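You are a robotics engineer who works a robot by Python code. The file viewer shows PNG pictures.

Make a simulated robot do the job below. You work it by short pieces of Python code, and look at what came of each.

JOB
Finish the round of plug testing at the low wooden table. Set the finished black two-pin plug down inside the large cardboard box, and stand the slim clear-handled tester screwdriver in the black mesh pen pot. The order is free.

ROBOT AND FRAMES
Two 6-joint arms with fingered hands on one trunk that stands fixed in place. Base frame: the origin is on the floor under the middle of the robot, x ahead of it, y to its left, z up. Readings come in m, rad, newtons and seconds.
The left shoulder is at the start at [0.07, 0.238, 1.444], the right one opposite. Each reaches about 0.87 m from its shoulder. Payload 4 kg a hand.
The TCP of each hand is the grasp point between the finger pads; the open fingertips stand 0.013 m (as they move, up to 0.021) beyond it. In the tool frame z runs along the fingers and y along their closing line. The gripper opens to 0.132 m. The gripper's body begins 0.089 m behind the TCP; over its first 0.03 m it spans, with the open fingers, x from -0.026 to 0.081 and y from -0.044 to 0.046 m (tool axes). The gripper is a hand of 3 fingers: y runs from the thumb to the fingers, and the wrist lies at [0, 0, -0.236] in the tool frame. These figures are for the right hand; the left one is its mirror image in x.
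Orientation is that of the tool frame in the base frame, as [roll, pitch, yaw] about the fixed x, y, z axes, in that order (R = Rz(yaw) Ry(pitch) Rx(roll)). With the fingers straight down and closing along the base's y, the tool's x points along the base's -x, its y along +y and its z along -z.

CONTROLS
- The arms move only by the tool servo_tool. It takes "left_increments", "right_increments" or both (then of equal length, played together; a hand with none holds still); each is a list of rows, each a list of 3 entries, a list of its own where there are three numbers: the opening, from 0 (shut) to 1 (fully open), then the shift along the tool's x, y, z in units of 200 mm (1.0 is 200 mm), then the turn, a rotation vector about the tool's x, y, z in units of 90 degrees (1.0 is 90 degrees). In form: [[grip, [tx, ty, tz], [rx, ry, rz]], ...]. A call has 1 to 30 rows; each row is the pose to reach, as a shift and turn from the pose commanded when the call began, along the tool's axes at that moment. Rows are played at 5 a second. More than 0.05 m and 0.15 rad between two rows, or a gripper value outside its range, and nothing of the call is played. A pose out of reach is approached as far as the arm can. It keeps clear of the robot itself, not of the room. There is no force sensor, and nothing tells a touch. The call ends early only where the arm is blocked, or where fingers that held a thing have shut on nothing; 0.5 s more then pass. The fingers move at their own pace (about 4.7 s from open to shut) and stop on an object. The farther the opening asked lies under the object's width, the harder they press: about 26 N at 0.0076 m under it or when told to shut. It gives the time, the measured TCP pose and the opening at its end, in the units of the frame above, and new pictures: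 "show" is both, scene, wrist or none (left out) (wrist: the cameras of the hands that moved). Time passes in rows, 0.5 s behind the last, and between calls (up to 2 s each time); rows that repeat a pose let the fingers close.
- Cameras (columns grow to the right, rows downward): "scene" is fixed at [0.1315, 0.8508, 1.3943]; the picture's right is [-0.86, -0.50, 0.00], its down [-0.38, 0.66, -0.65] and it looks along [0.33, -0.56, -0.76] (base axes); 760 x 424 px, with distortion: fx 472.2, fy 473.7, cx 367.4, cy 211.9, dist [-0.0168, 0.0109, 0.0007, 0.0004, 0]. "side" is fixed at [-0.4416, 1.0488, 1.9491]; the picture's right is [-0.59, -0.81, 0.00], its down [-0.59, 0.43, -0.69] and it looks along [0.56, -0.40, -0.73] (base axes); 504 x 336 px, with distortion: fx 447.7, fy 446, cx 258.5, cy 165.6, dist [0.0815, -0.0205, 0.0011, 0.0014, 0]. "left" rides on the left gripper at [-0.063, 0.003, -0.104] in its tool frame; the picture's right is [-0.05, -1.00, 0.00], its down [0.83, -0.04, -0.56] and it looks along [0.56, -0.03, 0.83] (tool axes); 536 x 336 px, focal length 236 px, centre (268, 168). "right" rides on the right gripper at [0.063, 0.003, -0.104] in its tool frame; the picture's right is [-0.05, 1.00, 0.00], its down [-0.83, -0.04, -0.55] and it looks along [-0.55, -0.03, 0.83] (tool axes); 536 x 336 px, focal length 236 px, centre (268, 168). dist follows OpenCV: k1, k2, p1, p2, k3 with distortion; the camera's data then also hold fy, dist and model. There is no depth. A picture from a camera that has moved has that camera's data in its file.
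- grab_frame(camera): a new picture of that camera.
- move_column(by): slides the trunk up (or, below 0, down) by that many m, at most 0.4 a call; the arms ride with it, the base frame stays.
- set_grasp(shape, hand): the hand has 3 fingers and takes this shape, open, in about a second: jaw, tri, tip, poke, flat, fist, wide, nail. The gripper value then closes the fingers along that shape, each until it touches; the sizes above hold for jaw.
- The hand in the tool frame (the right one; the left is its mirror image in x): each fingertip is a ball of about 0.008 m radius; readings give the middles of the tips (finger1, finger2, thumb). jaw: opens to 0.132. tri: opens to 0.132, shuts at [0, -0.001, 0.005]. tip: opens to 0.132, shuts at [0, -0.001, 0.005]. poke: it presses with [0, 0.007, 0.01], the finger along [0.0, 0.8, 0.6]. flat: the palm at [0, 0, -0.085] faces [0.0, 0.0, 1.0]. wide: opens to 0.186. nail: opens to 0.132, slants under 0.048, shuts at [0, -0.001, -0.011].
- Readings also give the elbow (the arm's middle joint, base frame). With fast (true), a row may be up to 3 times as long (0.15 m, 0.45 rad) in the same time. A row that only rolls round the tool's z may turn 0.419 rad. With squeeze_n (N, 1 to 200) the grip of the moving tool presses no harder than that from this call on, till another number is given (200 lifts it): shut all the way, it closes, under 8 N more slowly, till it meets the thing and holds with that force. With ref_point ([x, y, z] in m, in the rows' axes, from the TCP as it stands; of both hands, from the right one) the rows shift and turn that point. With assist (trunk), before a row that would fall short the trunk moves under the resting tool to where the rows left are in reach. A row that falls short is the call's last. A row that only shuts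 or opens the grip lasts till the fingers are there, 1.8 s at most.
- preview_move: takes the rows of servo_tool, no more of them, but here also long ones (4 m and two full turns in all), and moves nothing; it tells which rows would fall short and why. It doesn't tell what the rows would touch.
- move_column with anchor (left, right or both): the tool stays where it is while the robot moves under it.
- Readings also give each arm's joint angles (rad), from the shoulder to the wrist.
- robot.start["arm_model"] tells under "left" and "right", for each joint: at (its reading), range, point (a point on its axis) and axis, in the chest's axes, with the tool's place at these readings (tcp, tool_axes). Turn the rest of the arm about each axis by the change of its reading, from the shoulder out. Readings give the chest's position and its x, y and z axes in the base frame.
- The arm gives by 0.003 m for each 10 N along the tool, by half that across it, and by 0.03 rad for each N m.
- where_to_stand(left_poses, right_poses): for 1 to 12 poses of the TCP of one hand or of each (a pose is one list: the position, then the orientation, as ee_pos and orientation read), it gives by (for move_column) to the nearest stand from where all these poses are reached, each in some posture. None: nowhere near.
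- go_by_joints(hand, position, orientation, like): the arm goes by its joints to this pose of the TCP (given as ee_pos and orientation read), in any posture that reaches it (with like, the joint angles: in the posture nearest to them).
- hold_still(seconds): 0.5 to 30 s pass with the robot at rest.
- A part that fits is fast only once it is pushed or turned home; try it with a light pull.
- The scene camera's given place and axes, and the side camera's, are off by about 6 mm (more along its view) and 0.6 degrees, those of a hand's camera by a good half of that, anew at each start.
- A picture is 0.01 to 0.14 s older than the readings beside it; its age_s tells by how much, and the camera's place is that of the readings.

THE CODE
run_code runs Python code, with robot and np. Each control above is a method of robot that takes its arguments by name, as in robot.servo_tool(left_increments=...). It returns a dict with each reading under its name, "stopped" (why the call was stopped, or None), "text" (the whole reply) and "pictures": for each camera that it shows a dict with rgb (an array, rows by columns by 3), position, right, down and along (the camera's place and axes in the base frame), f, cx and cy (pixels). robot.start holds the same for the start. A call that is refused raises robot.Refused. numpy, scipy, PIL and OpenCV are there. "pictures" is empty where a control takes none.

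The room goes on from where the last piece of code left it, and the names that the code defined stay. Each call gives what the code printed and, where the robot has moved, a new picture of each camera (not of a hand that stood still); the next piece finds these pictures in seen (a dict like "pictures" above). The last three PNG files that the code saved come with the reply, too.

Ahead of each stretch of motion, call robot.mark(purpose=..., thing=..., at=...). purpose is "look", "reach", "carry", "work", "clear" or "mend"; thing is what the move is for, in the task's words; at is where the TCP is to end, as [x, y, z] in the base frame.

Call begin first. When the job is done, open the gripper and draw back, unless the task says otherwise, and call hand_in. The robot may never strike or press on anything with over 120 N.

Request:
begin()

```text
The code runs in /workdir/runs/start0.
t: 0.0
left_ee_pos: [0.2595, 0.4001, 0.8153]
left_orientation: [-3.14, -0.001, 3.14]
left_grip_width: 0.1319
left_shape: jaw
left_fingertips: [[-0.0119, 0.0736, 0.0045], [0.0118, 0.0735, 0.0056], [0.0002, -0.0754, 0.0037]]
left_joint angles: [-0.473, 0.552, 0.0, 1.703, 0.52, -1.213, 1.646]
left_elbow: [-0.0291, 0.4057, 1.1873]
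right_ee_pos: [0.3211, -0.1725, 0.773]
right_orientation: [-3.141, 0.0, -3.141]
right_grip_width: 0.1321
right_shape: jaw
right_fingertips: [[0.0125, 0.0751, 0.0049], [-0.0122, 0.0739, 0.0056], [-0.0001, -0.0748, 0.0042]]
right_joint angles: [-0.23, -0.173, 0.0, 1.504, -0.176, -1.276, -1.559]
right_elbow: [0.0242, -0.1845, 1.1295]
trunk travel left (down, up): [-0.89, 0.05]
chest position: [0.0019, 0.0004, 1.4431]
chest axes: [[1.0, 0.0, -0.0008], [0.0, 1.0, -0.0009], [0.0008, 0.0009, 1.0]]
at 0 s; pictures: scene, right, left, side
```

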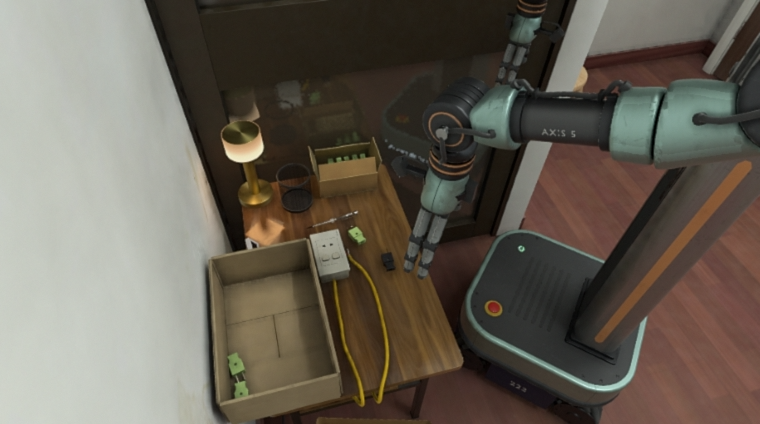

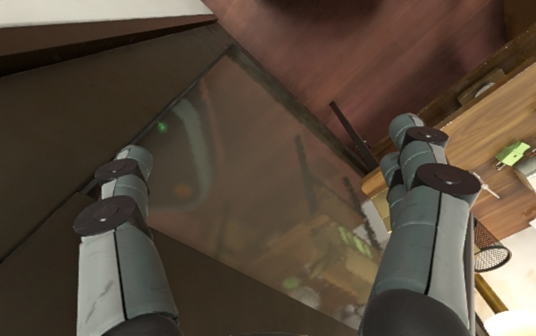

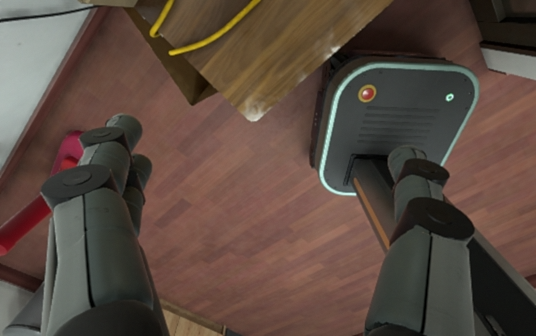

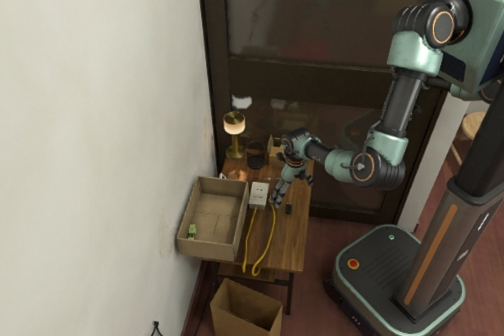

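```python
from PIL import Image
import cv2
S=robot.start
print([k for k in S.keys()])
for k,p in S['pictures'].items():
    print(k,{a:(b if a!='rgb' else b.shape) for a,b in p.items()})
print(S['arm_model'])
def crop(p,box,sc,name):
    im=Image.fromarray(p['rgb']).crop(box)
    im=im.resize((im.width*sc,im.height*sc),Image.BICUBIC); im.save(name)
crop(S['pictures']['scene'],(200,110,480,424),4,'a.png')
crop(S['pictures']['side'],(165,100,335,290),6,'b.png')
crop(S['pictures']['right'],(336,60,536,336),4,'c.png')
```

```text
['stopped', 'text', 't', 'left_ee_pos', 'left_orientation', 'left_grip_width', 'left_shape', 'left_fingertips', 'left_joint angles', 'left_elbow', 'right_ee_pos', 'right_orientation', 'right_grip_width', 'right_shape', 'right_fingertips', 'right_joint angles', 'right_elbow', 'trunk travel left (down, up)', 'chest position', 'chest axes', 'pictures', 'arm_model']
scene {'position': array([0.1315, 0.8508, 1.3943]), 'right': array([-0.8636, -0.5042,  0.    ]), 'down': array([-0.3829,  0.6558, -0.6506]), 'along': array([ 0.328 , -0.5618, -0.7594]), 'f': 472.2, 'cx': 367.4, 'cy': 211.9, 'fy': 473.7, 'dist': array([-0.0168,  0.0109,  0.0007,  0.0004,  0.    ]), 'model': 'radial', 'age_s': 0.078, 'rgb': (424, 760, 3)}
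right {'position': array([ 0.2584, -0.1691,  0.877 ]), 'right': array([5.100e-02, 9.987e-01, 6.000e-04]), 'down': array([ 0.8312, -0.0427,  0.5543]), 'along': array([ 0.5536, -0.0278, -0.8323]), 'f': 235.8, 'cx': 268.0, 'cy': 168.0, 'age_s': 0.043, 'rgb': (336, 536, 3)}
left {'position': array([0.3227, 0.4026, 0.9186]), 'right': array([ 0.0509, -0.9987,  0.0012]), 'down': array([-0.8296, -0.0416,  0.5567]), 'along': array([-0.5559, -0.0294, -0.8307]), 'f': 235.8, 'cx': 268.0, 'cy': 168.0, 'age_s': 0.052, 'rgb': (336, 536, 3)}
side {'position': array([-0.4416,  1.0488,  1.9491]), 'right': array([-0.5852, -0.8109,  0.    ]), 'down': array([-0.5893,  0.4253, -0.6869]), 'along': array([ 0.557 , -0.402 , -0.7268]), 'f': 447.7, 'cx': 258.5, 'cy': 165.6, 'fy': 446.0, 'dist': array([ 0.0815, -0.0205,  0.0011,  0.0014,  0.    ]), 'model': 'radial', 'age_s': 0.094, 'rgb': (336, 504, 3)}
{'left': {'at': [-0.47298, 0.55083, 0.0, 1.70379, 0.52098, -1.21231, 1.64515], 'range': [[-1.15192, 2.96706], [-0.40143, 2.56563], [0.0, 0.0], [0.03491, 2.51327], [-2.86234, 2.86234], [-2.00713, 2.00713], [-3.00197, 3.00197]], 'point': [[0.0689, 0.1666, 0.0006], [0.0689, 0.2364, 0.0007], [0.0316, 0.2868, -0.0722], [-0.0287, 0.4044, -0.256], [0.0577, 0.4129, -0.3157], [0.258, 0.3981, -0.3908], [0.2581, 0.3982, -0.4458]], 'axis': [[0.0, -1.0, -0.0009], [0.8906, 0.0004, -0.4548], [0.0, 0.0, 0.0], [-0.238, -0.8517, -0.4669], [-0.9341, 0.0691, 0.3502], [-0.0741, -0.9973, -0.0008], [-0.0008, -0.0008, 1.0]], 'slides': [False, False, False, False, False, False, False], 'tcp': [0.2582, 0.3983, -0.6271], 'tool_axes': [[-1.0, -0.0001, -0.0008], [-0.0001, 1.0, 0.0008], [0.0008, 0.0008, -1.0]]}, 'right': {'at': [-0.23056, -0.17279, 0.0, 1.50465, -0.17575, -1.27514, -1.55875], 'range': [[-1.15192, 2.96706], [-0.40143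, 2.56563], [0.0, 0.0], [0.03491, 2.51327], [-2.86234, 2.86234], [-2.00713, 2.00713], [-3.00197, 3.00197]], 'point': [[0.0689, -0.1692, 0.0003], [0.0689, -0.239, 0.0003], [0.0473, -0.2223, -0.0919], [0.0261, -0.1836, -0.314], [0.1141, -0.1772, -0.3715], [0.3193, -0.1747, -0.4338], [0.3193, -0.1747, -0.4888]], 'axis': [[0.0, -1.0, -0.0009], [-0.9737, -0.0002, 0.2278], [0.0, 0.0, 0.0], [-0.0392, -0.985, -0.1683], [0.9568, 0.0116, -0.2906], [0.0118, -0.9999, -0.001], [0.0008, 0.001, -1.0]], 'slides': [False, False, False, False, False, False, False], 'tcp': [0.3195, -0.1745, -0.6702], 'tool_axes': [[-1.0, 0.0003, -0.0008], [0.0003, 1.0, 0.001], [0.0008, 0.001, -1.0]]}}
at 0 s; pictures: a.png, b.png, c.png
```

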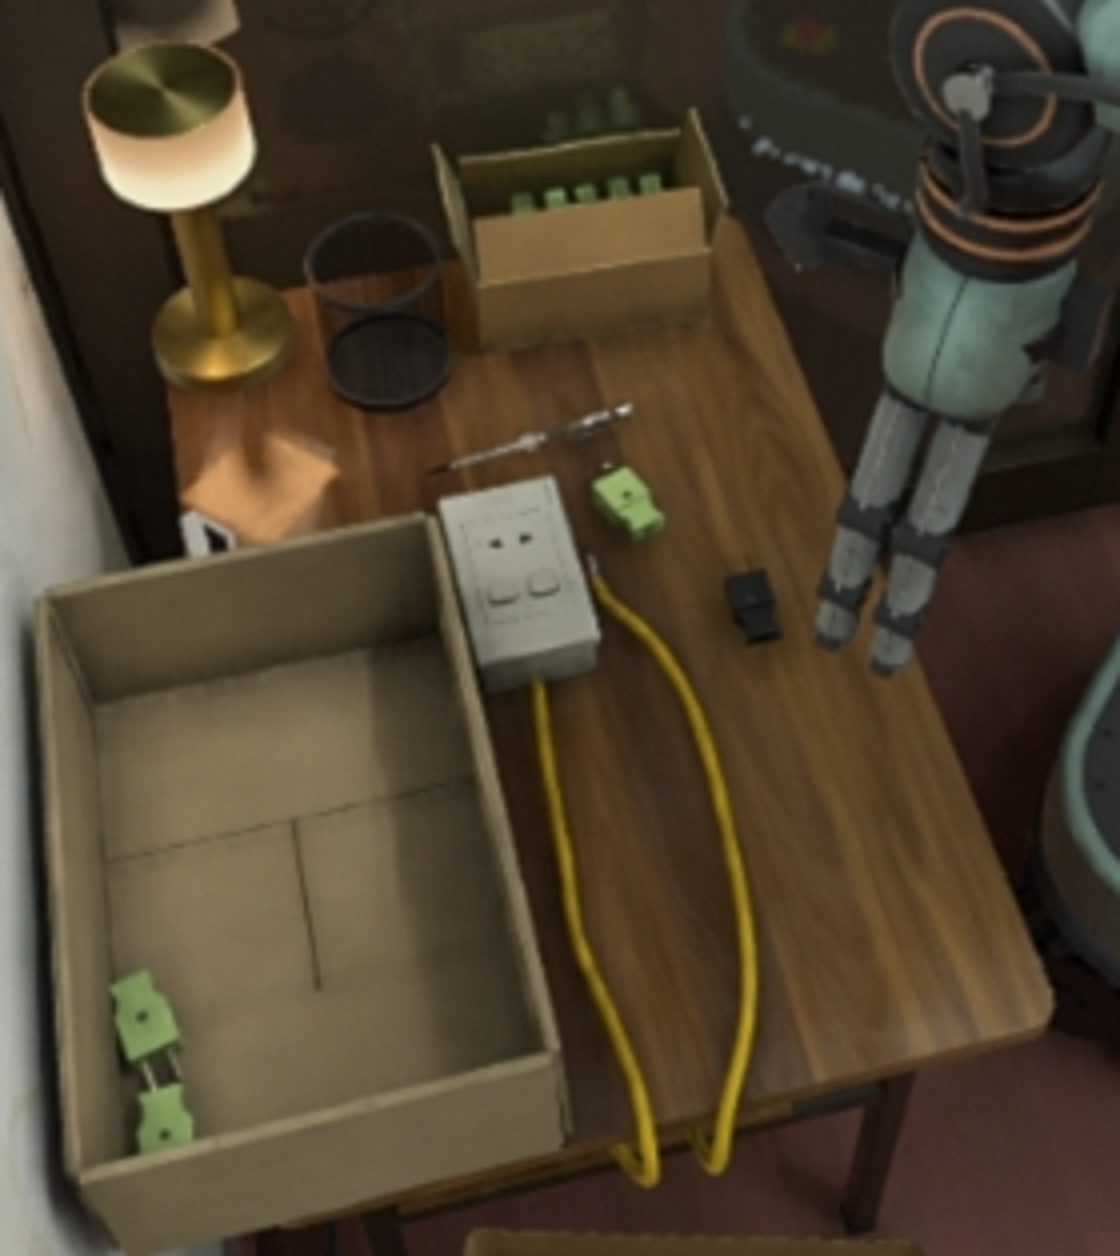

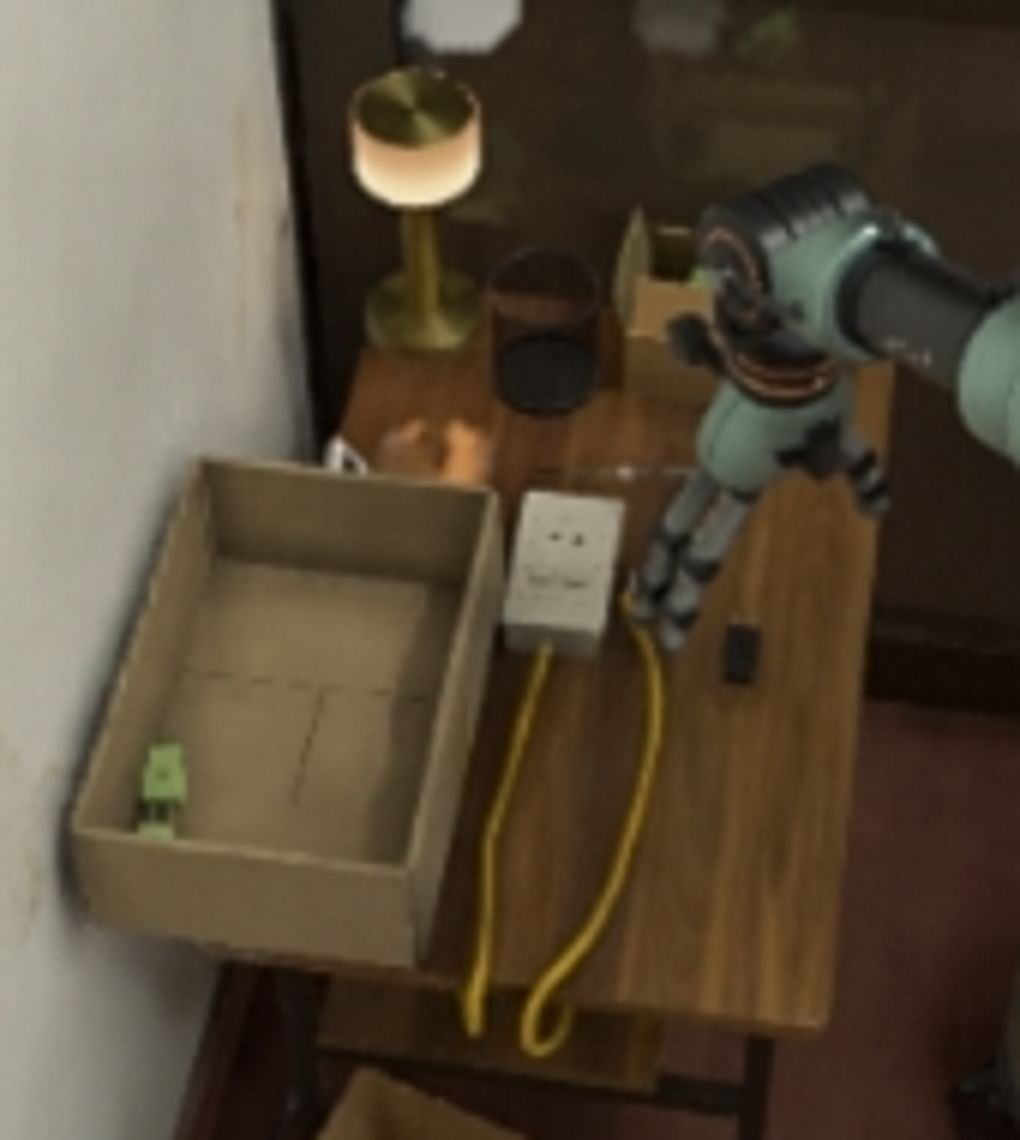

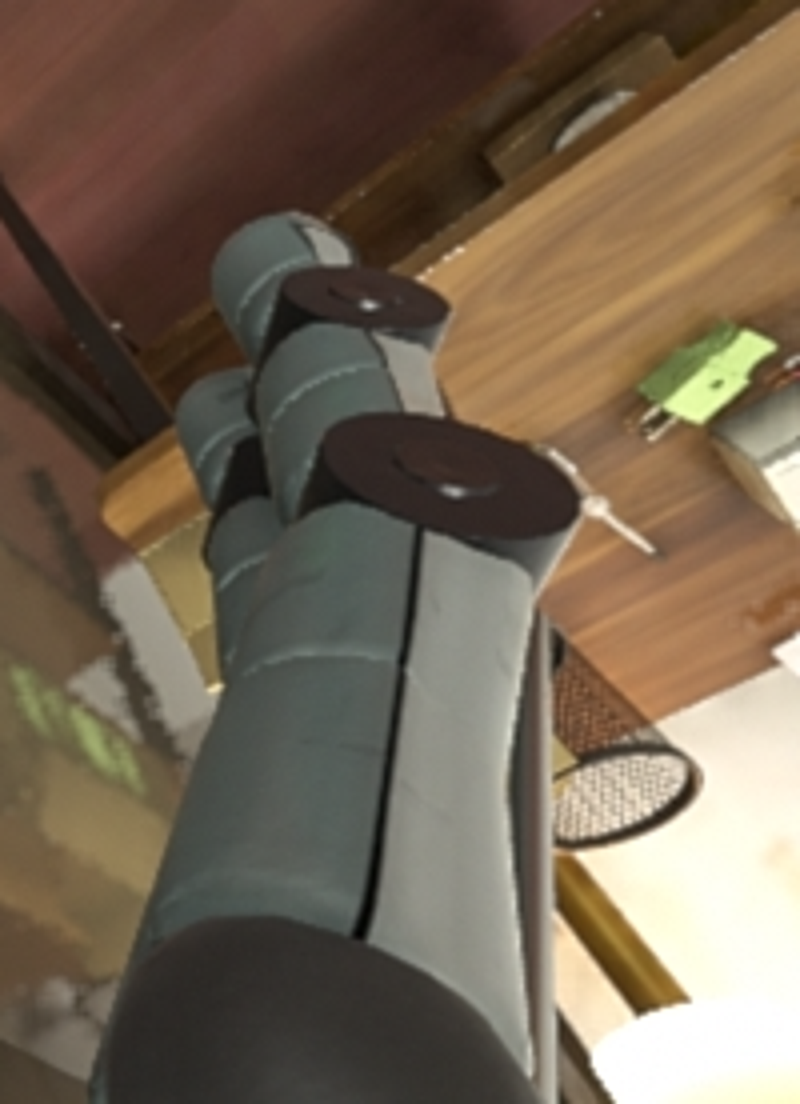

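```python
from scipy.spatial.transform import Rotation as Rot, Slerp
np.set_printoptions(precision=4,suppress=True)
def ray(p,uv):
    f=p['f'];fy=p.get('fy',f)
    K=np.array([[f,0,p['cx']],[0,fy,p['cy']],[0,0,1.]])
    d=np.array(p.get('dist',np.zeros(5)),float)
    x,y=cv2.undistortPoints(np.array([[uv]],float),K,d)[0,0]
    v=np.array(p['right'])*x+np.array(p['down'])*y+np.array(p['along'])
    return np.array(p['position']),v/np.linalg.norm(v)
def proj(p,X):
    f=p['f'];fy=p.get('fy',f)
    K=np.array([[f,0,p['cx']],[0,fy,p['cy']],[0,0,1.]])
    d=np.array(p.get('dist',np.zeros(5)),float)
    X=np.atleast_2d(X)-np.array(p['position'])
    C=X@np.array([p['right'],p['down'],p['along']]).T
    return cv2.projectPoints(C,np.zeros(3),np.zeros(3),K,d)[0][:,0].squeeze()
def tri(*obs):
    A=np.zeros((3,3));b=np.zeros(3);rs=[]
    for p,uv in obs:
        o,v=ray(p,uv);M=np.eye(3)-np.outer(v,v);A+=M;b+=M@o;rs.append((o,M))
    X=np.linalg.solve(A,b)
    return X,np.array([np.linalg.norm(M@(X-o)) for o,M in rs])
def onz(p,uv,z):
    o,v=ray(p,uv);return o+v*(z-o[2])/v[2]
P0=S['pictures'];sc,sd,rt,lf=P0['scene'],P0['side'],P0['right'],P0['left']
a=lambda u,v:(sc,(200+u/4,110+v/4))
b=lambda u,v:(sd,(165+u/6,100+v/6))
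c=lambda u,v:(rt,(336+u/4,60+v/4))
print('corner',tri(a(1045,1015),b(827,1020),(lf,(252,121))))
print('black',tri(a(752,600),b(741,650)))
print('green screw',tri(a(626,495),c(717,384)))
print('sd collar',tri(a(530,441),b(626,471),c(594,507)))
print('sd tip',tri(a(428,473),b(535,470),c(668,562)))
print('pot bottom',tri(a(388,360),b(546,372)))
print('pot top',tri(a(374,262),b(544,285),c(612,797)))
print('lamp top',tri(a(163,90),b(415,107)))
for n,x,y in [('box far left',(40,595),(197,458)),('box far right',(432,515),(495,490)),('box near right',(553,1050),(410,870)),('box near left',(78,1175),(75,828)),('seam',(295,820),(325,688)),('seam end',(318,990),(296,803)),('socket',(553,478),(623,498))]:
    print(n,tri(a(*x),b(*y)))
crop(sc,(295,195,415,285),9,'a.png')
crop(lf,(100,0,420,140),3,'b.png')
```

```text
corner (array([0.1538, 0.426 , 0.499 ]), array([0.0107, 0.0043, 0.0067]))
black (array([0.4063, 0.2854, 0.4926]), array([0.0003, 0.0003]))
green screw (array([0.5009, 0.2682, 0.5092]), array([0.0008, 0.0008]))
sd collar (array([0.5782, 0.2552, 0.5   ]), array([0.0005, 0.0008, 0.0006]))
sd tip (array([0.6164, 0.3088, 0.5019]), array([0.0006, 0.0006, 0.0007]))
pot bottom (array([0.6963, 0.2416, 0.4957]), array([0.0007, 0.0007]))
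pot top (array([0.6904, 0.2462, 0.5909]), array([0.0008, 0.0032, 0.0024]))
lamp top (array([0.7907, 0.2854, 0.7111]), array([0.0021, 0.0021]))
box far left (array([0.6919, 0.5338, 0.5955]), array([0.0014, 0.0014]))
box far right (array([0.545 , 0.3912, 0.6012]), array([0.0002, 0.0002]))
box near right (array([0.3397, 0.596 , 0.5827]), array([0.0003, 0.0003]))
box near left (array([0.4843, 0.7426, 0.5814]), array([0.0006, 0.0006]))
seam (array([0.5526, 0.5286, 0.4821]), array([0.0005, 0.0005]))
seam end (array([0.4847, 0.5962, 0.481 ]), array([0.0016, 0.0016]))
socket (array([0.539 , 0.2884, 0.5272]), array([0.002, 0.002]))
at 0 s; pictures: a.png, b.png
```

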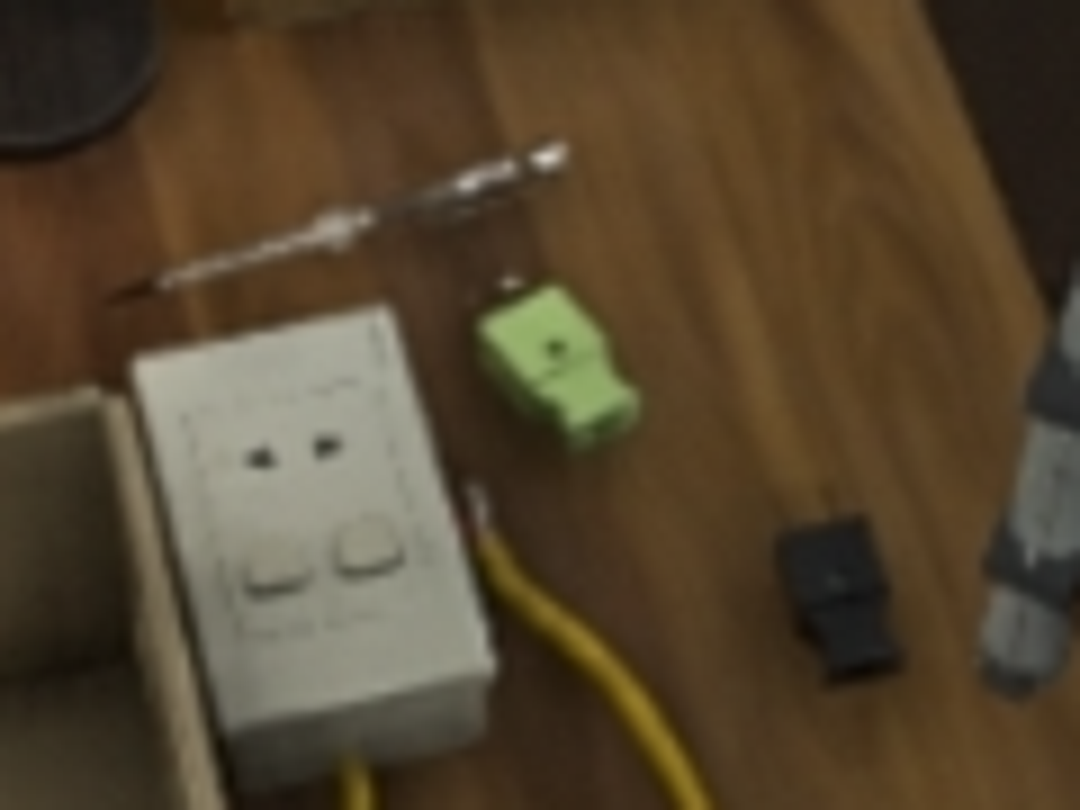

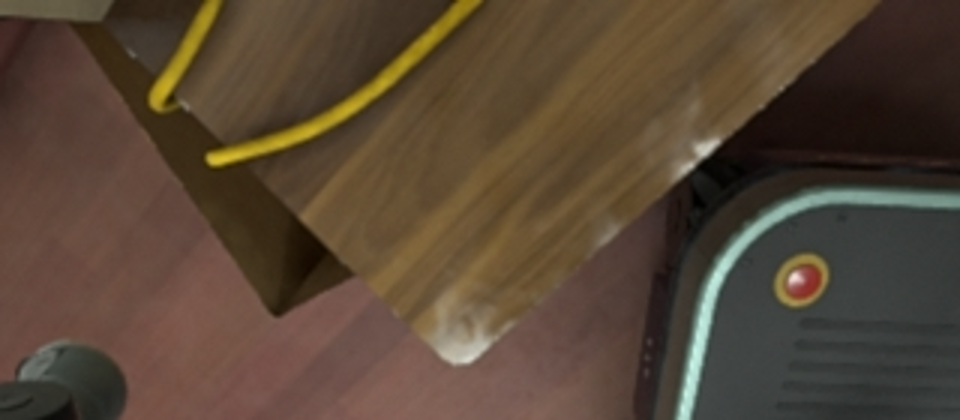

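```python
crop(rt,(0,0,536,336),2,'a.png')
crop(sc,(360,0,680,424),3,'b.png')
crop(sd,(200,0,504,336),3,'c.png')
for uv in [(218,22),(290,92),(362,168),(0,45),(215,14)]:
    print(uv,onz(rt,uv,0))
print('estop',tri((sc,(493.5,308)),(sd,(353,264)),(lf,(367,93))))
print('green led',tri((sc,(521,248.5)),(sd,(391,237)),(lf,(450.5,97.5))))
for uv in [(440,241),(495,233),(520,230)]:
    print(uv,onz(sc,uv,0))
for uv in [(310,217),(395,225)]:
    print(uv,onz(sd,uv,0))
for uv in [(735,220),(290,290),(165,390),(1045,1015)]:
    print(uv,onz(*a(*uv),0.492))
```

```text
(218, 22) [ 0.2794 -0.3281  0.    ]
(290, 92) [ 0.5104 -0.1004  0.    ]
(362, 168) [0.8633 0.2212 0.    ]
(0, 45) [ 0.3069 -1.0605 -0.    ]
(215, 14) [ 0.2579 -0.3339  0.    ]
estop (array([0.1503, 0.1231, 0.2545]), array([0.0087, 0.0013, 0.0087]))
green led (array([ 0.1506, -0.1065,  0.2615]), array([0.0108, 0.0019, 0.0099]))
(440, 241) [ 0.431  -0.1941 -0.    ]
(495, 233) [ 0.2684 -0.3323  0.    ]
(520, 230) [ 0.1919 -0.3935 -0.    ]
(310, 217) [ 0.5797 -0.0304  0.    ]
(395, 225) [ 0.2803 -0.3598  0.    ]
(735, 220) [0.5678 0.0144 0.492 ]
(290, 290) [0.7911 0.2219 0.492 ]
(165, 390) [0.8054 0.3321 0.492 ]
(1045, 1015) [0.1625 0.4299 0.492 ]
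at 0 s; pictures: a.png, b.png, c.png
```

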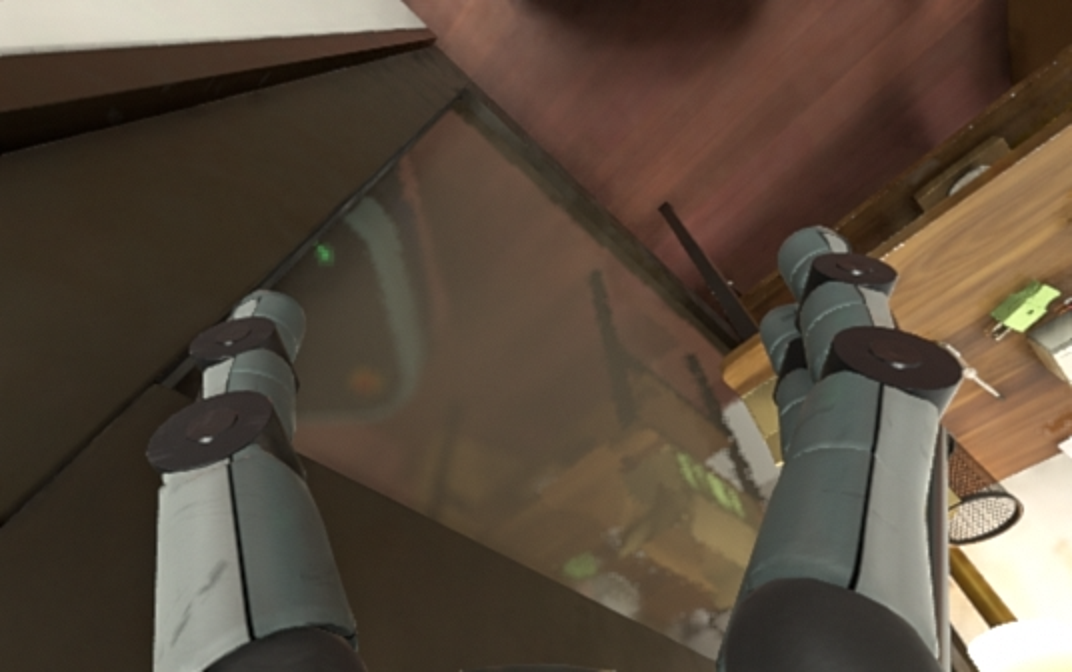

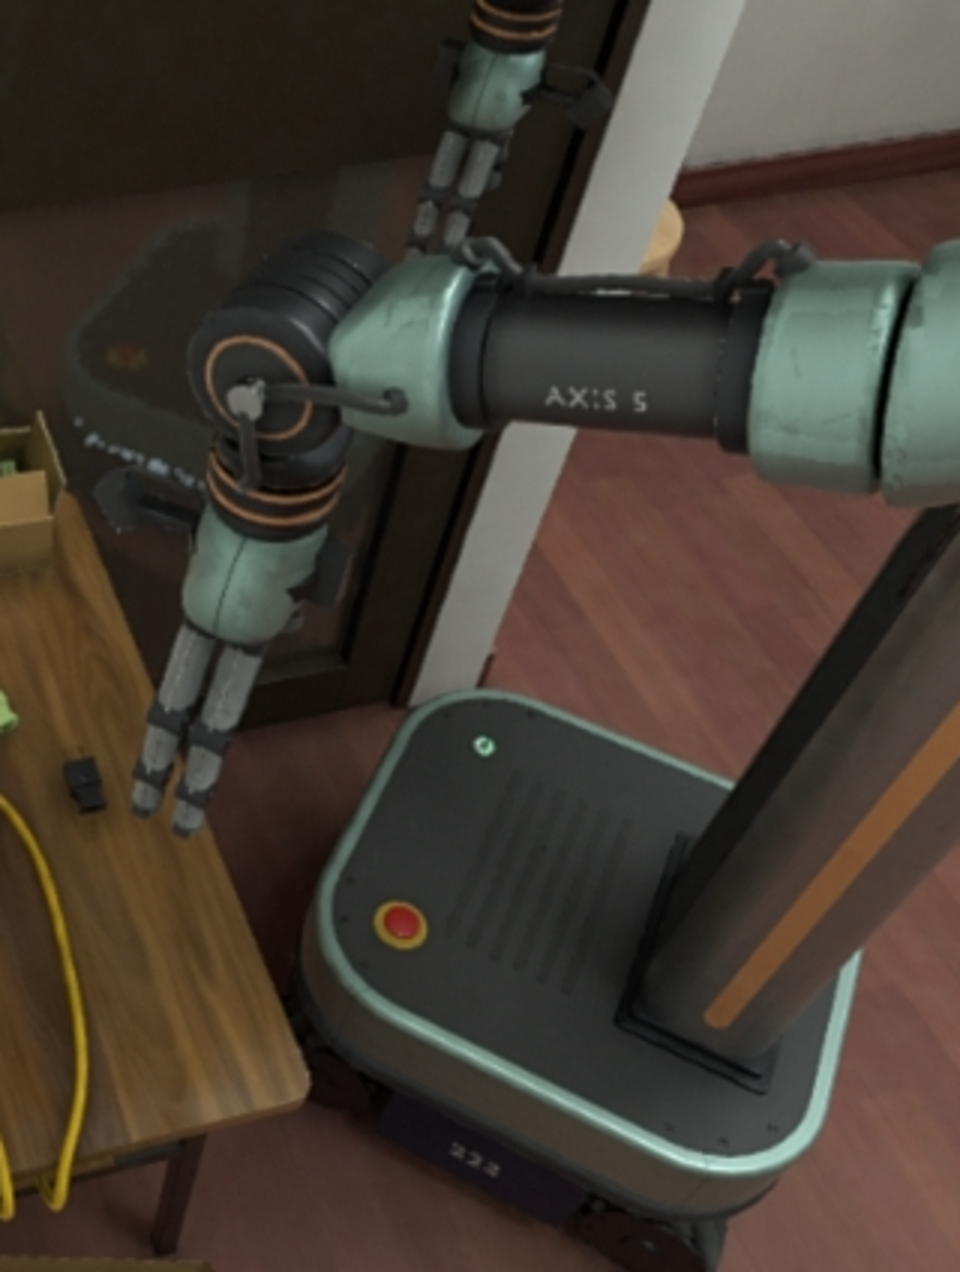

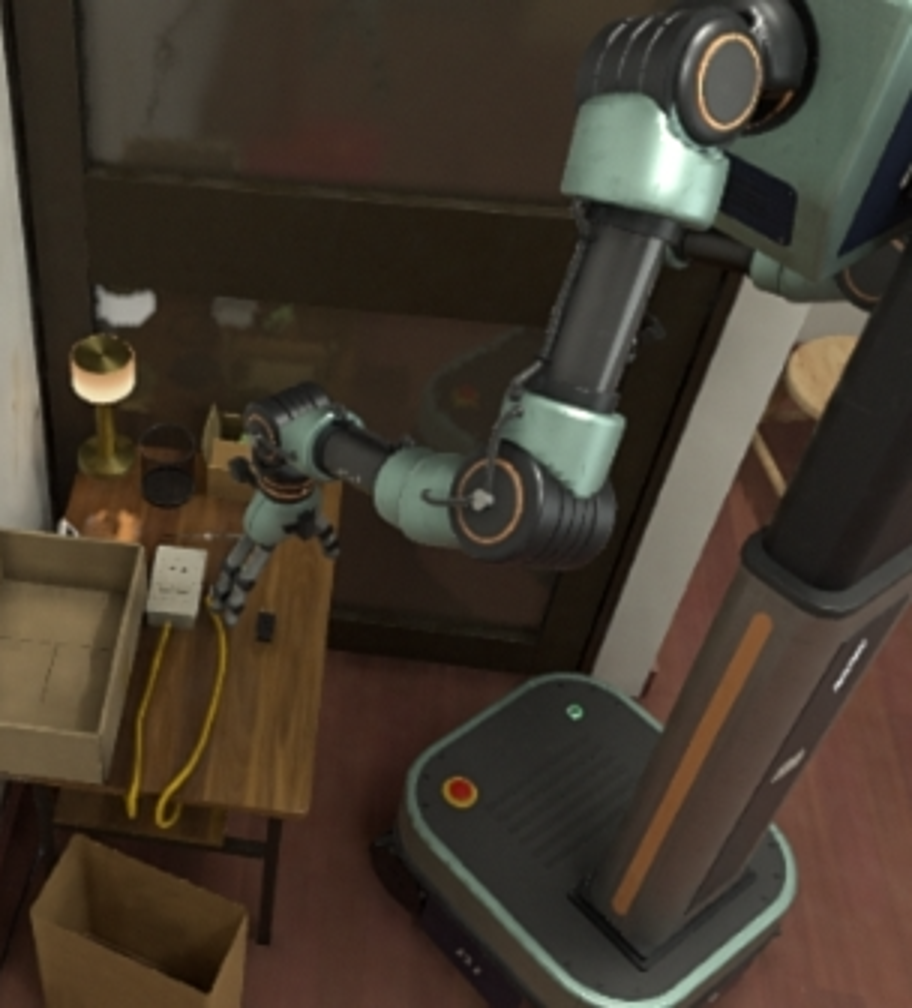

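```python
from scipy.optimize import least_squares
AM=S['arm_model']['left']
def fk(q,chest):
    R=np.eye(3);t=np.zeros(3);pts=[]
    for i in range(7):
        ax=np.array(AM['axis'][i]);p=np.array(AM['point'][i])
        pts.append(R@p+t+chest)
        if np.linalg.norm(ax)<.5: continue
        Ri=Rot.from_rotvec(ax/np.linalg.norm(ax)*(q[i]-AM['at'][i])).as_matrix()
        t=t+R@(p-Ri@p);R=R@Ri
    return R@np.array(AM['tcp'])+t+chest,R@np.array(AM['tool_axes']).T,pts
def ik(p,R,chest,q0):
    idx=[0,1,3,4,5,6];rg=np.array(AM['range'])[idx]
    def full(x):
        q=np.zeros(7);q[idx]=x;return q
    def res(x):
        P,RR,_=fk(full(x),chest)
        return np.r_[P-p,0.3*Rot.from_matrix(RR@R.T).as_rotvec()]
    r=least_squares(res,np.clip(np.array(q0)[idx],rg[:,0]+1e-3,rg[:,1]-1e-3),bounds=(rg[:,0],rg[:,1]))
    return full(r.x),np.linalg.norm(r.fun)
def Rdown(az):
    x=np.array([np.cos(np.radians(az)),np.sin(np.radians(az)),0]);z=np.array([0,0,-1.])
    return np.c_[x,np.cross(z,x),z]
def Rside(az,dn):
    h=np.array([np.cos(np.radians(az)),np.sin(np.radians(az)),0]);up=np.array([0,0,1.]);d=np.radians(dn)
    z=np.cos(d)*h-np.sin(d)*up;x=-np.cos(d)*up-np.sin(d)*h
    return np.c_[x,np.cross(z,x),z]
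poses=[('plug',[.406,.285,.505],Rdown(135)),('overbox',[.49,.54,.65],Rdown(135)),('box',[.49,.54,.505],Rdown(135)),('oversd',[.555,.22,.62],Rdown(54)),('sd',[.555,.22,.495],Rdown(54)),('overpot',[.70,.245,.73],Rside(0,15)),('pot',[.70,.245,.61],Rside(0,20)),('overpot2',[.70,.245,.73],Rside(-20,15)),('pot2',[.70,.245,.61],Rside(-20,20)),('overpot3',[.70,.245,.73],Rside(20,15)),('pot3',[.70,.245,.61],Rside(20,20))]
q=S['left_joint angles']
print(ik(np.array(S['left_ee_pos']),Rdown(180),np.array([.002,0,1.443-.22]),q))
for n,p,R in poses:
    q,e=ik(np.array(p),R,np.array([.002,0,1.043]),q);print(n,q,round(e,4),fk(q,np.array([.002,0,1.043]))[2][3])
print(robot.where_to_stand(left_poses=[list(p)+list(Rot.from_matrix(R).as_euler('xyz')) for n,p,R in poses[:7]])['text'])
d=lambda u,v:(sc,(295+u/9,195+v/9))
for uv in [(778,530),(865,513),(890,585),(800,605),(828,665),(898,648)]:
    print(onz(*d(*uv),0.507))
for uv in [(108,300),(335,228),(568,152)]: print(onz(*d(*uv),0.499))
```

```text
(array([-0.7132,  1.571 ,  0.    ,  2.2865,  1.0632, -1.1202,  2.4219]), np.float64(0.03492265043997663))
plug [-0.0364  0.165   0.      1.7482  0.1675 -1.7103  0.8149] 0.0 [0.0895 0.2893 0.7267]
overbox [ 0.3919  0.7812  0.      1.3095  0.7271 -1.7726  0.599 ] 0.0 [0.1856 0.4623 0.845 ]
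box [ 0.4242  0.5946  0.      0.8939  0.5434 -1.4193  0.4225] 0.0 [0.2076 0.4162 0.8143]
oversd [ 0.4914 -0.0422  0.      1.4306 -0.0386 -1.923  -0.6216] 0.0 [0.2486 0.2231 0.7756]
sd [ 0.4616 -0.0338  0.      1.0792 -0.0293 -1.542  -0.6123] 0.0 [0.2406 0.2258 0.7703]
overpot [ 0.1867  0.0261  0.      1.6577  0.0227 -0.5363  1.5758] 0.0 [0.16   0.245  0.7345]
pot [ 0.2006  0.0195  0.      1.3218  0.0354 -0.3017  1.5545] 0.0 [0.1643 0.2429 0.7357]
overpot2 [ 0.232   0.2481  0.      1.5654  0.8764 -0.5997  0.937 ] 0.0 [0.1717 0.3154 0.7483]
pot2 [ 0.2582  0.1856  0.      1.2214  1.1333 -0.4808  0.5277] 0.0 [0.1805 0.2958 0.7469]
overpot3 [ 0.2308 -0.2014  0.      1.5785 -0.815  -0.6078  2.1892] 0.0 [0.1721 0.1725 0.7448]
pot3 [ 0.2538 -0.1499  0.      1.236  -1.0693 -0.4739  2.5817] 0.0 [0.1796 0.1888 0.7444]
by: -0.4
[0.4229 0.2875 0.507 ]
[0.4063 0.2717 0.507 ]
[0.3902 0.2881 0.507 ]
[0.4069 0.3049 0.507 ]
[0.3922 0.3171 0.507 ]
[0.3795 0.3039 0.507 ]
[0.6184 0.3075 0.499 ]
[0.5792 0.2556 0.499 ]
[0.5382 0.2001 0.499 ]
at 0 s; pictures: scene, side
```

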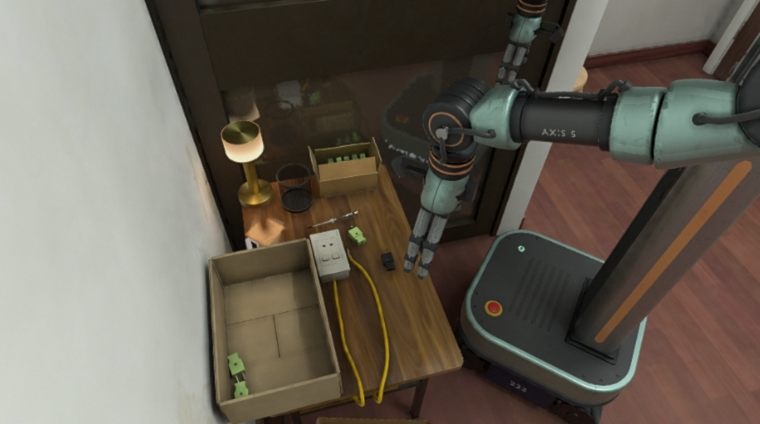

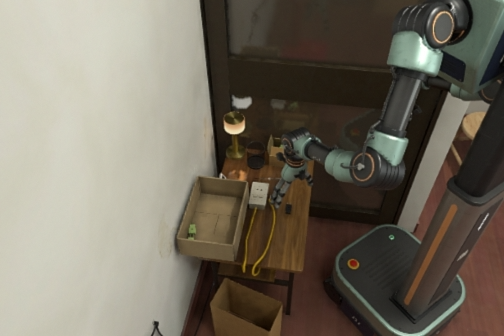

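```python
last=S
def pose(r=None):
    r=r or last
    return np.array(r['left_ee_pos']),Rot.from_euler('xyz',r['left_orientation']).as_matrix()
def rows_for(path,base=None):
    p0,R0=base or pose()
    return [[float(np.clip(w/0.132,0,1)),(R0.T@(np.array(p)-p0)/0.2).tolist(),(Rot.from_matrix(R0.T@R).as_rotvec()/(np.pi/2)).tolist()] for p,R,w in path]
def ease(n): 
    s=np.arange(1,n+1)/n; return 0.5-0.5*np.cos(np.pi*s)
def line(p1,R1,w,n,base=None):
    p0,R0=base or pose();rv=Rot.from_matrix(R0.T@R1).as_rotvec()
    return [(p0+(np.array(p1)-p0)*s,R0@Rot.from_rotvec(rv*s).as_matrix(),w) for s in ease(n)]
def rep(r):
    for k in ['stopped','t','left_ee_pos','left_orientation','left_grip_width','left_fingertips','left_joint angles','right_ee_pos','chest position']: print(k,r.get(k))
def play(path,base=None,**kw):
    global last
    last=robot.servo_tool(left_increments=rows_for(path,base),**kw);rep(last);return last
def avg(cam,n=6):
    fs=[robot.grab_frame(camera=cam)['pictures'][cam] for i in range(n)]
    p=dict(fs[-1]);p['rgb']=np.mean([f['rgb'].astype(float) for f in fs],0).round().astype(np.uint8);return p
sc0=avg('scene');sd0=avg('side');rt0=avg('right');lf0=avg('left')
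path=line([0.403,0.292,0.815],Rdown(134),0.048,12)
print(robot.preview_move(left_increments=rows_for(path))['text'])
robot.mark(purpose='reach',thing='black two-pin plug',at=[0.403,0.292,0.505])
last=robot.set_grasp(shape='nail',hand='left');rep(last)
play(line([0.403,0.292,0.815],Rdown(134),0.048,12))
```

```text
every row is in reach
left fingertips at the last pose, as now bent (base frame): [[0.464, 0.334, 0.811], [0.447, 0.351, 0.811], [0.349, 0.239, 0.812]]
stopped None
t 0.9
left_ee_pos [0.2592, 0.4003, 0.8153]
left_orientation [-3.14, -0.003, 3.14]
left_grip_width 0.1319
left_fingertips [[-0.0119, 0.0736, 0.0045], [0.0118, 0.0735, 0.0056], [0.0002, -0.0754, 0.0037]]
left_joint angles [-0.473, 0.552, 0.0, 1.703, 0.524, -1.213, 1.644]
right_ee_pos [0.3207, -0.1723, 0.7735]
chest position [0.0019, 0.0004, 1.4431]
stopped None
t 4.4
left_ee_pos [0.4034, 0.2908, 0.8172]
left_orientation [3.14, 0.001, 2.344]
left_grip_width 0.0485
left_fingertips [[-0.0121, 0.0321, -0.0107], [0.0117, 0.0319, -0.0113], [0.0003, -0.0339, -0.012]]
left_joint angles [-0.023, 0.138, 0.0, 1.457, 0.141, -1.435, 0.757]
right_ee_pos [0.3211, -0.1729, 0.7729]
chest position [0.0023, 0.0014, 1.4433]
at 4 s; pictures: scene, left, side
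```

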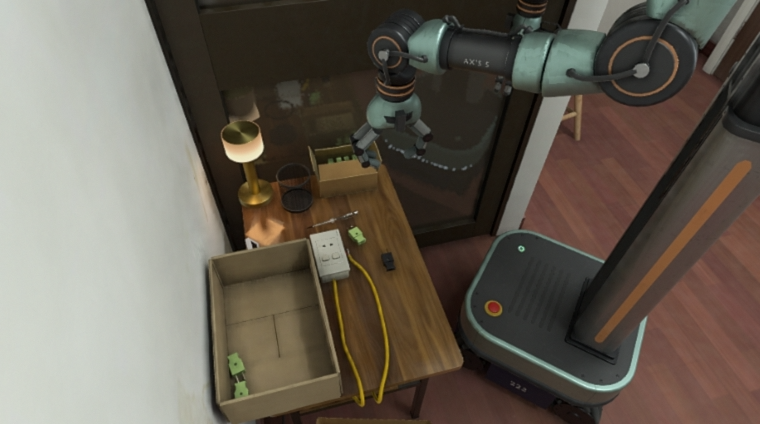

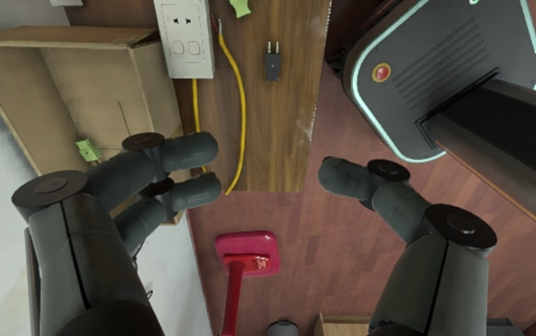

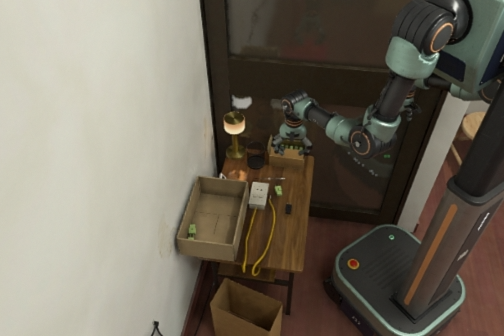

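```python
lf1=avg('left');sc1=avg('scene');sd1=avg('side');st1=last
last=robot.move_column(by=-0.25);rep(last)
lf2=avg('left');sc2=avg('scene');sd2=avg('side');rt2=avg('right');st2=last
crop(lf1,(0,0,400,220),3,'a.png');crop(lf2,(0,0,536,336),2,'b.png');crop(rt2,(268,100,536,336),4,'c.png')
```

```text
stopped None
t 8.0
left_ee_pos [0.4027, 0.2895, 0.5678]
left_orientation [3.14, 0.001, 2.344]
left_grip_width 0.0485
left_fingertips [[-0.0121, 0.0321, -0.0107], [0.0117, 0.0319, -0.0113], [0.0003, -0.0339, -0.012]]
left_joint angles [-0.021, 0.138, 0.0, 1.456, 0.14, -1.433, 0.757]
right_ee_pos [0.3201, -0.1731, 0.5243]
chest position [0.0015, -0.0006, 1.195]
at 8 s; pictures: scene, right, left, side, a.png, b.png, c.png
```

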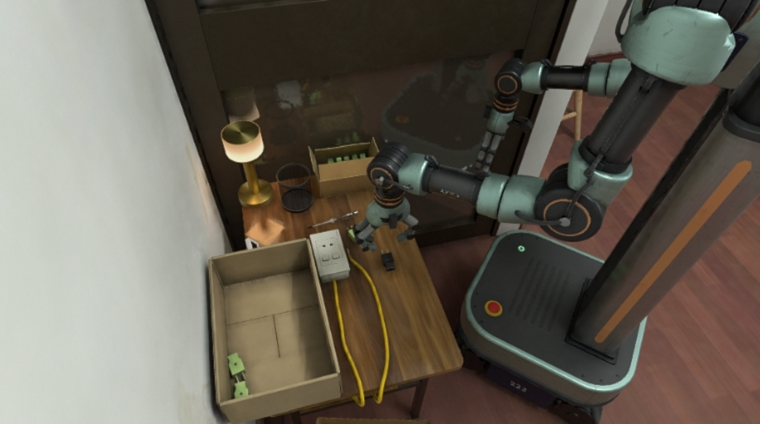

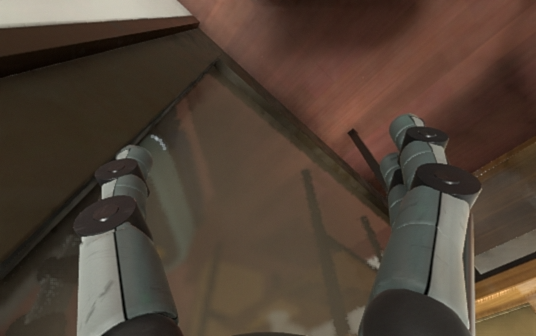

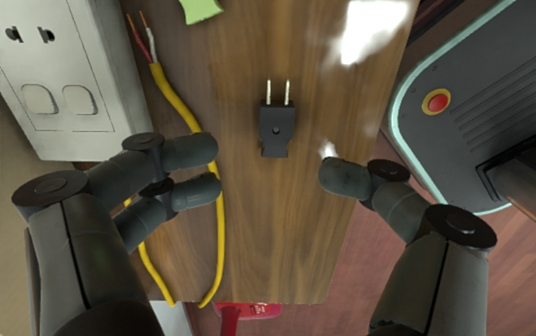

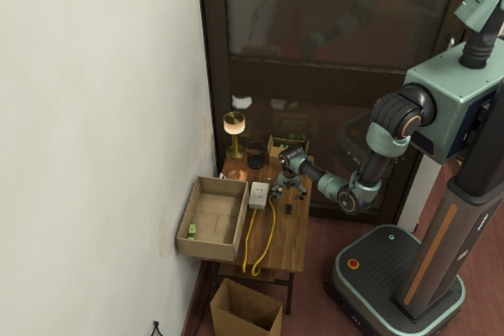

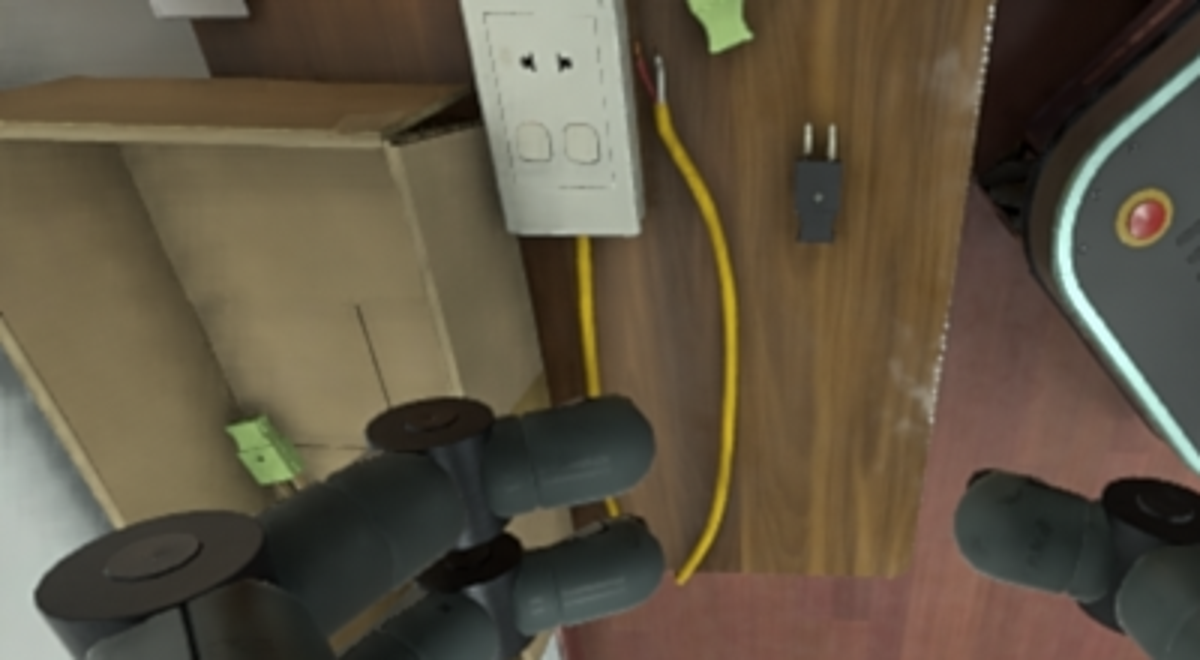

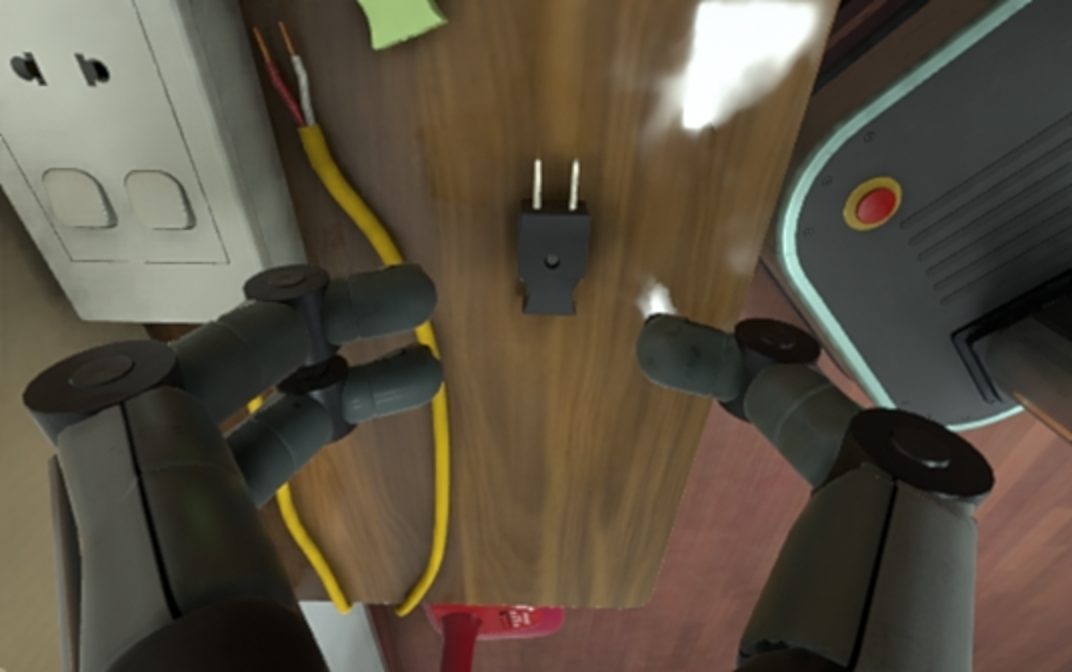

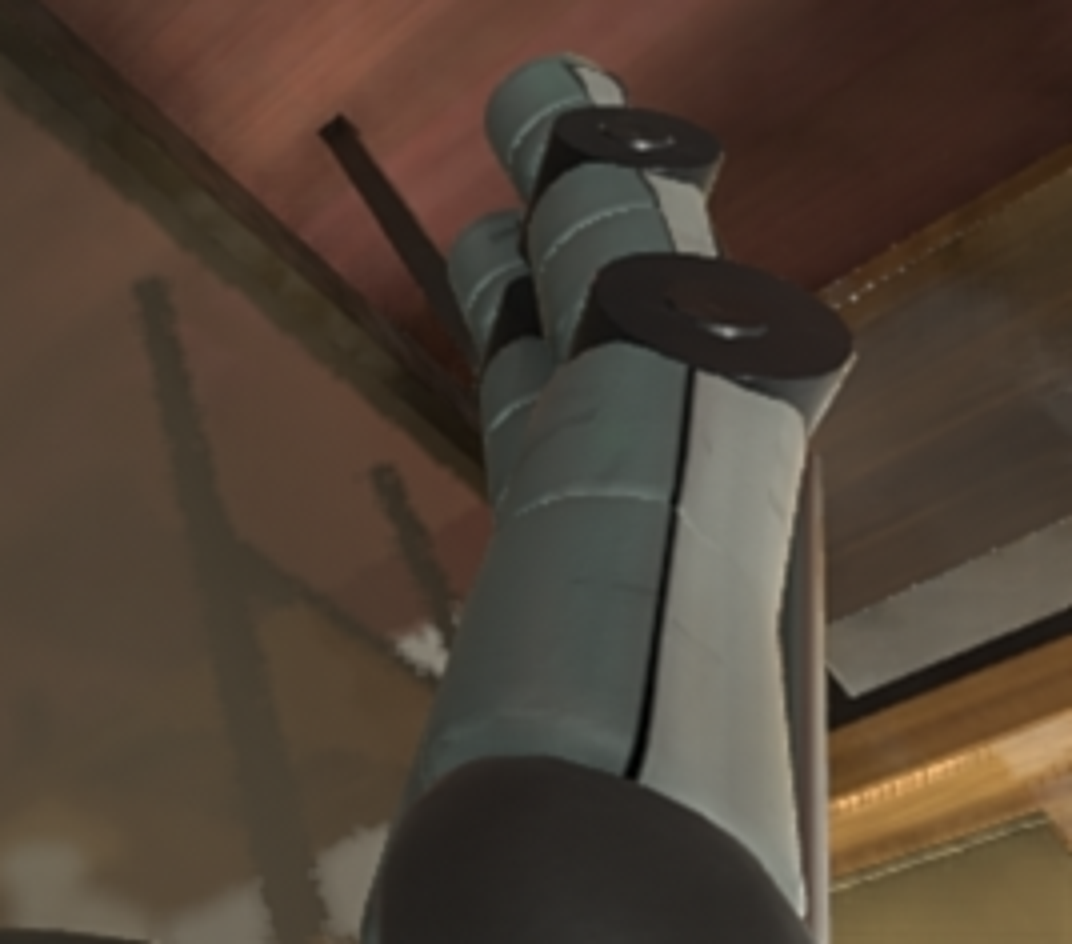

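```python
crop(lf2,(150,60,380,230),5,'a.png')
crop(lf1,(160,0,310,110),8,'b.png')
crop(sc0,(295,195,415,285),10,'c.png')
p,R=pose()
print(proj(lf2,np.array(last['left_fingertips'])@R.T+p))
print((proj(lf2,np.array(last['left_fingertips'])@R.T+p)-[150,60])*5)
print(R.T@(lf2['position']-p),R.T@lf2['right'],R.T@lf2['down'],R.T@lf2['along'])
print(tri((lf1,(818/3,198/3)),(lf2,(551.5/2,261/2)),d(835,580)))
```

```text
[[198.6043 145.0131]
 [204.0242 188.138 ]
 [340.8708 175.6737]]
[[243.0217 425.0655]
 [270.121  640.6898]
 [954.3539 578.3683]]
[-0.0628  0.0043 -0.1031] [-0.0523 -0.9986 -0.0028] [ 0.8315 -0.0419 -0.5538] [ 0.553  -0.0313  0.8327]
(array([0.3946, 0.2943, 0.5142]), array([0.0049, 0.003 , 0.0074]))
at 8 s; pictures: a.png, b.png, c.png
```

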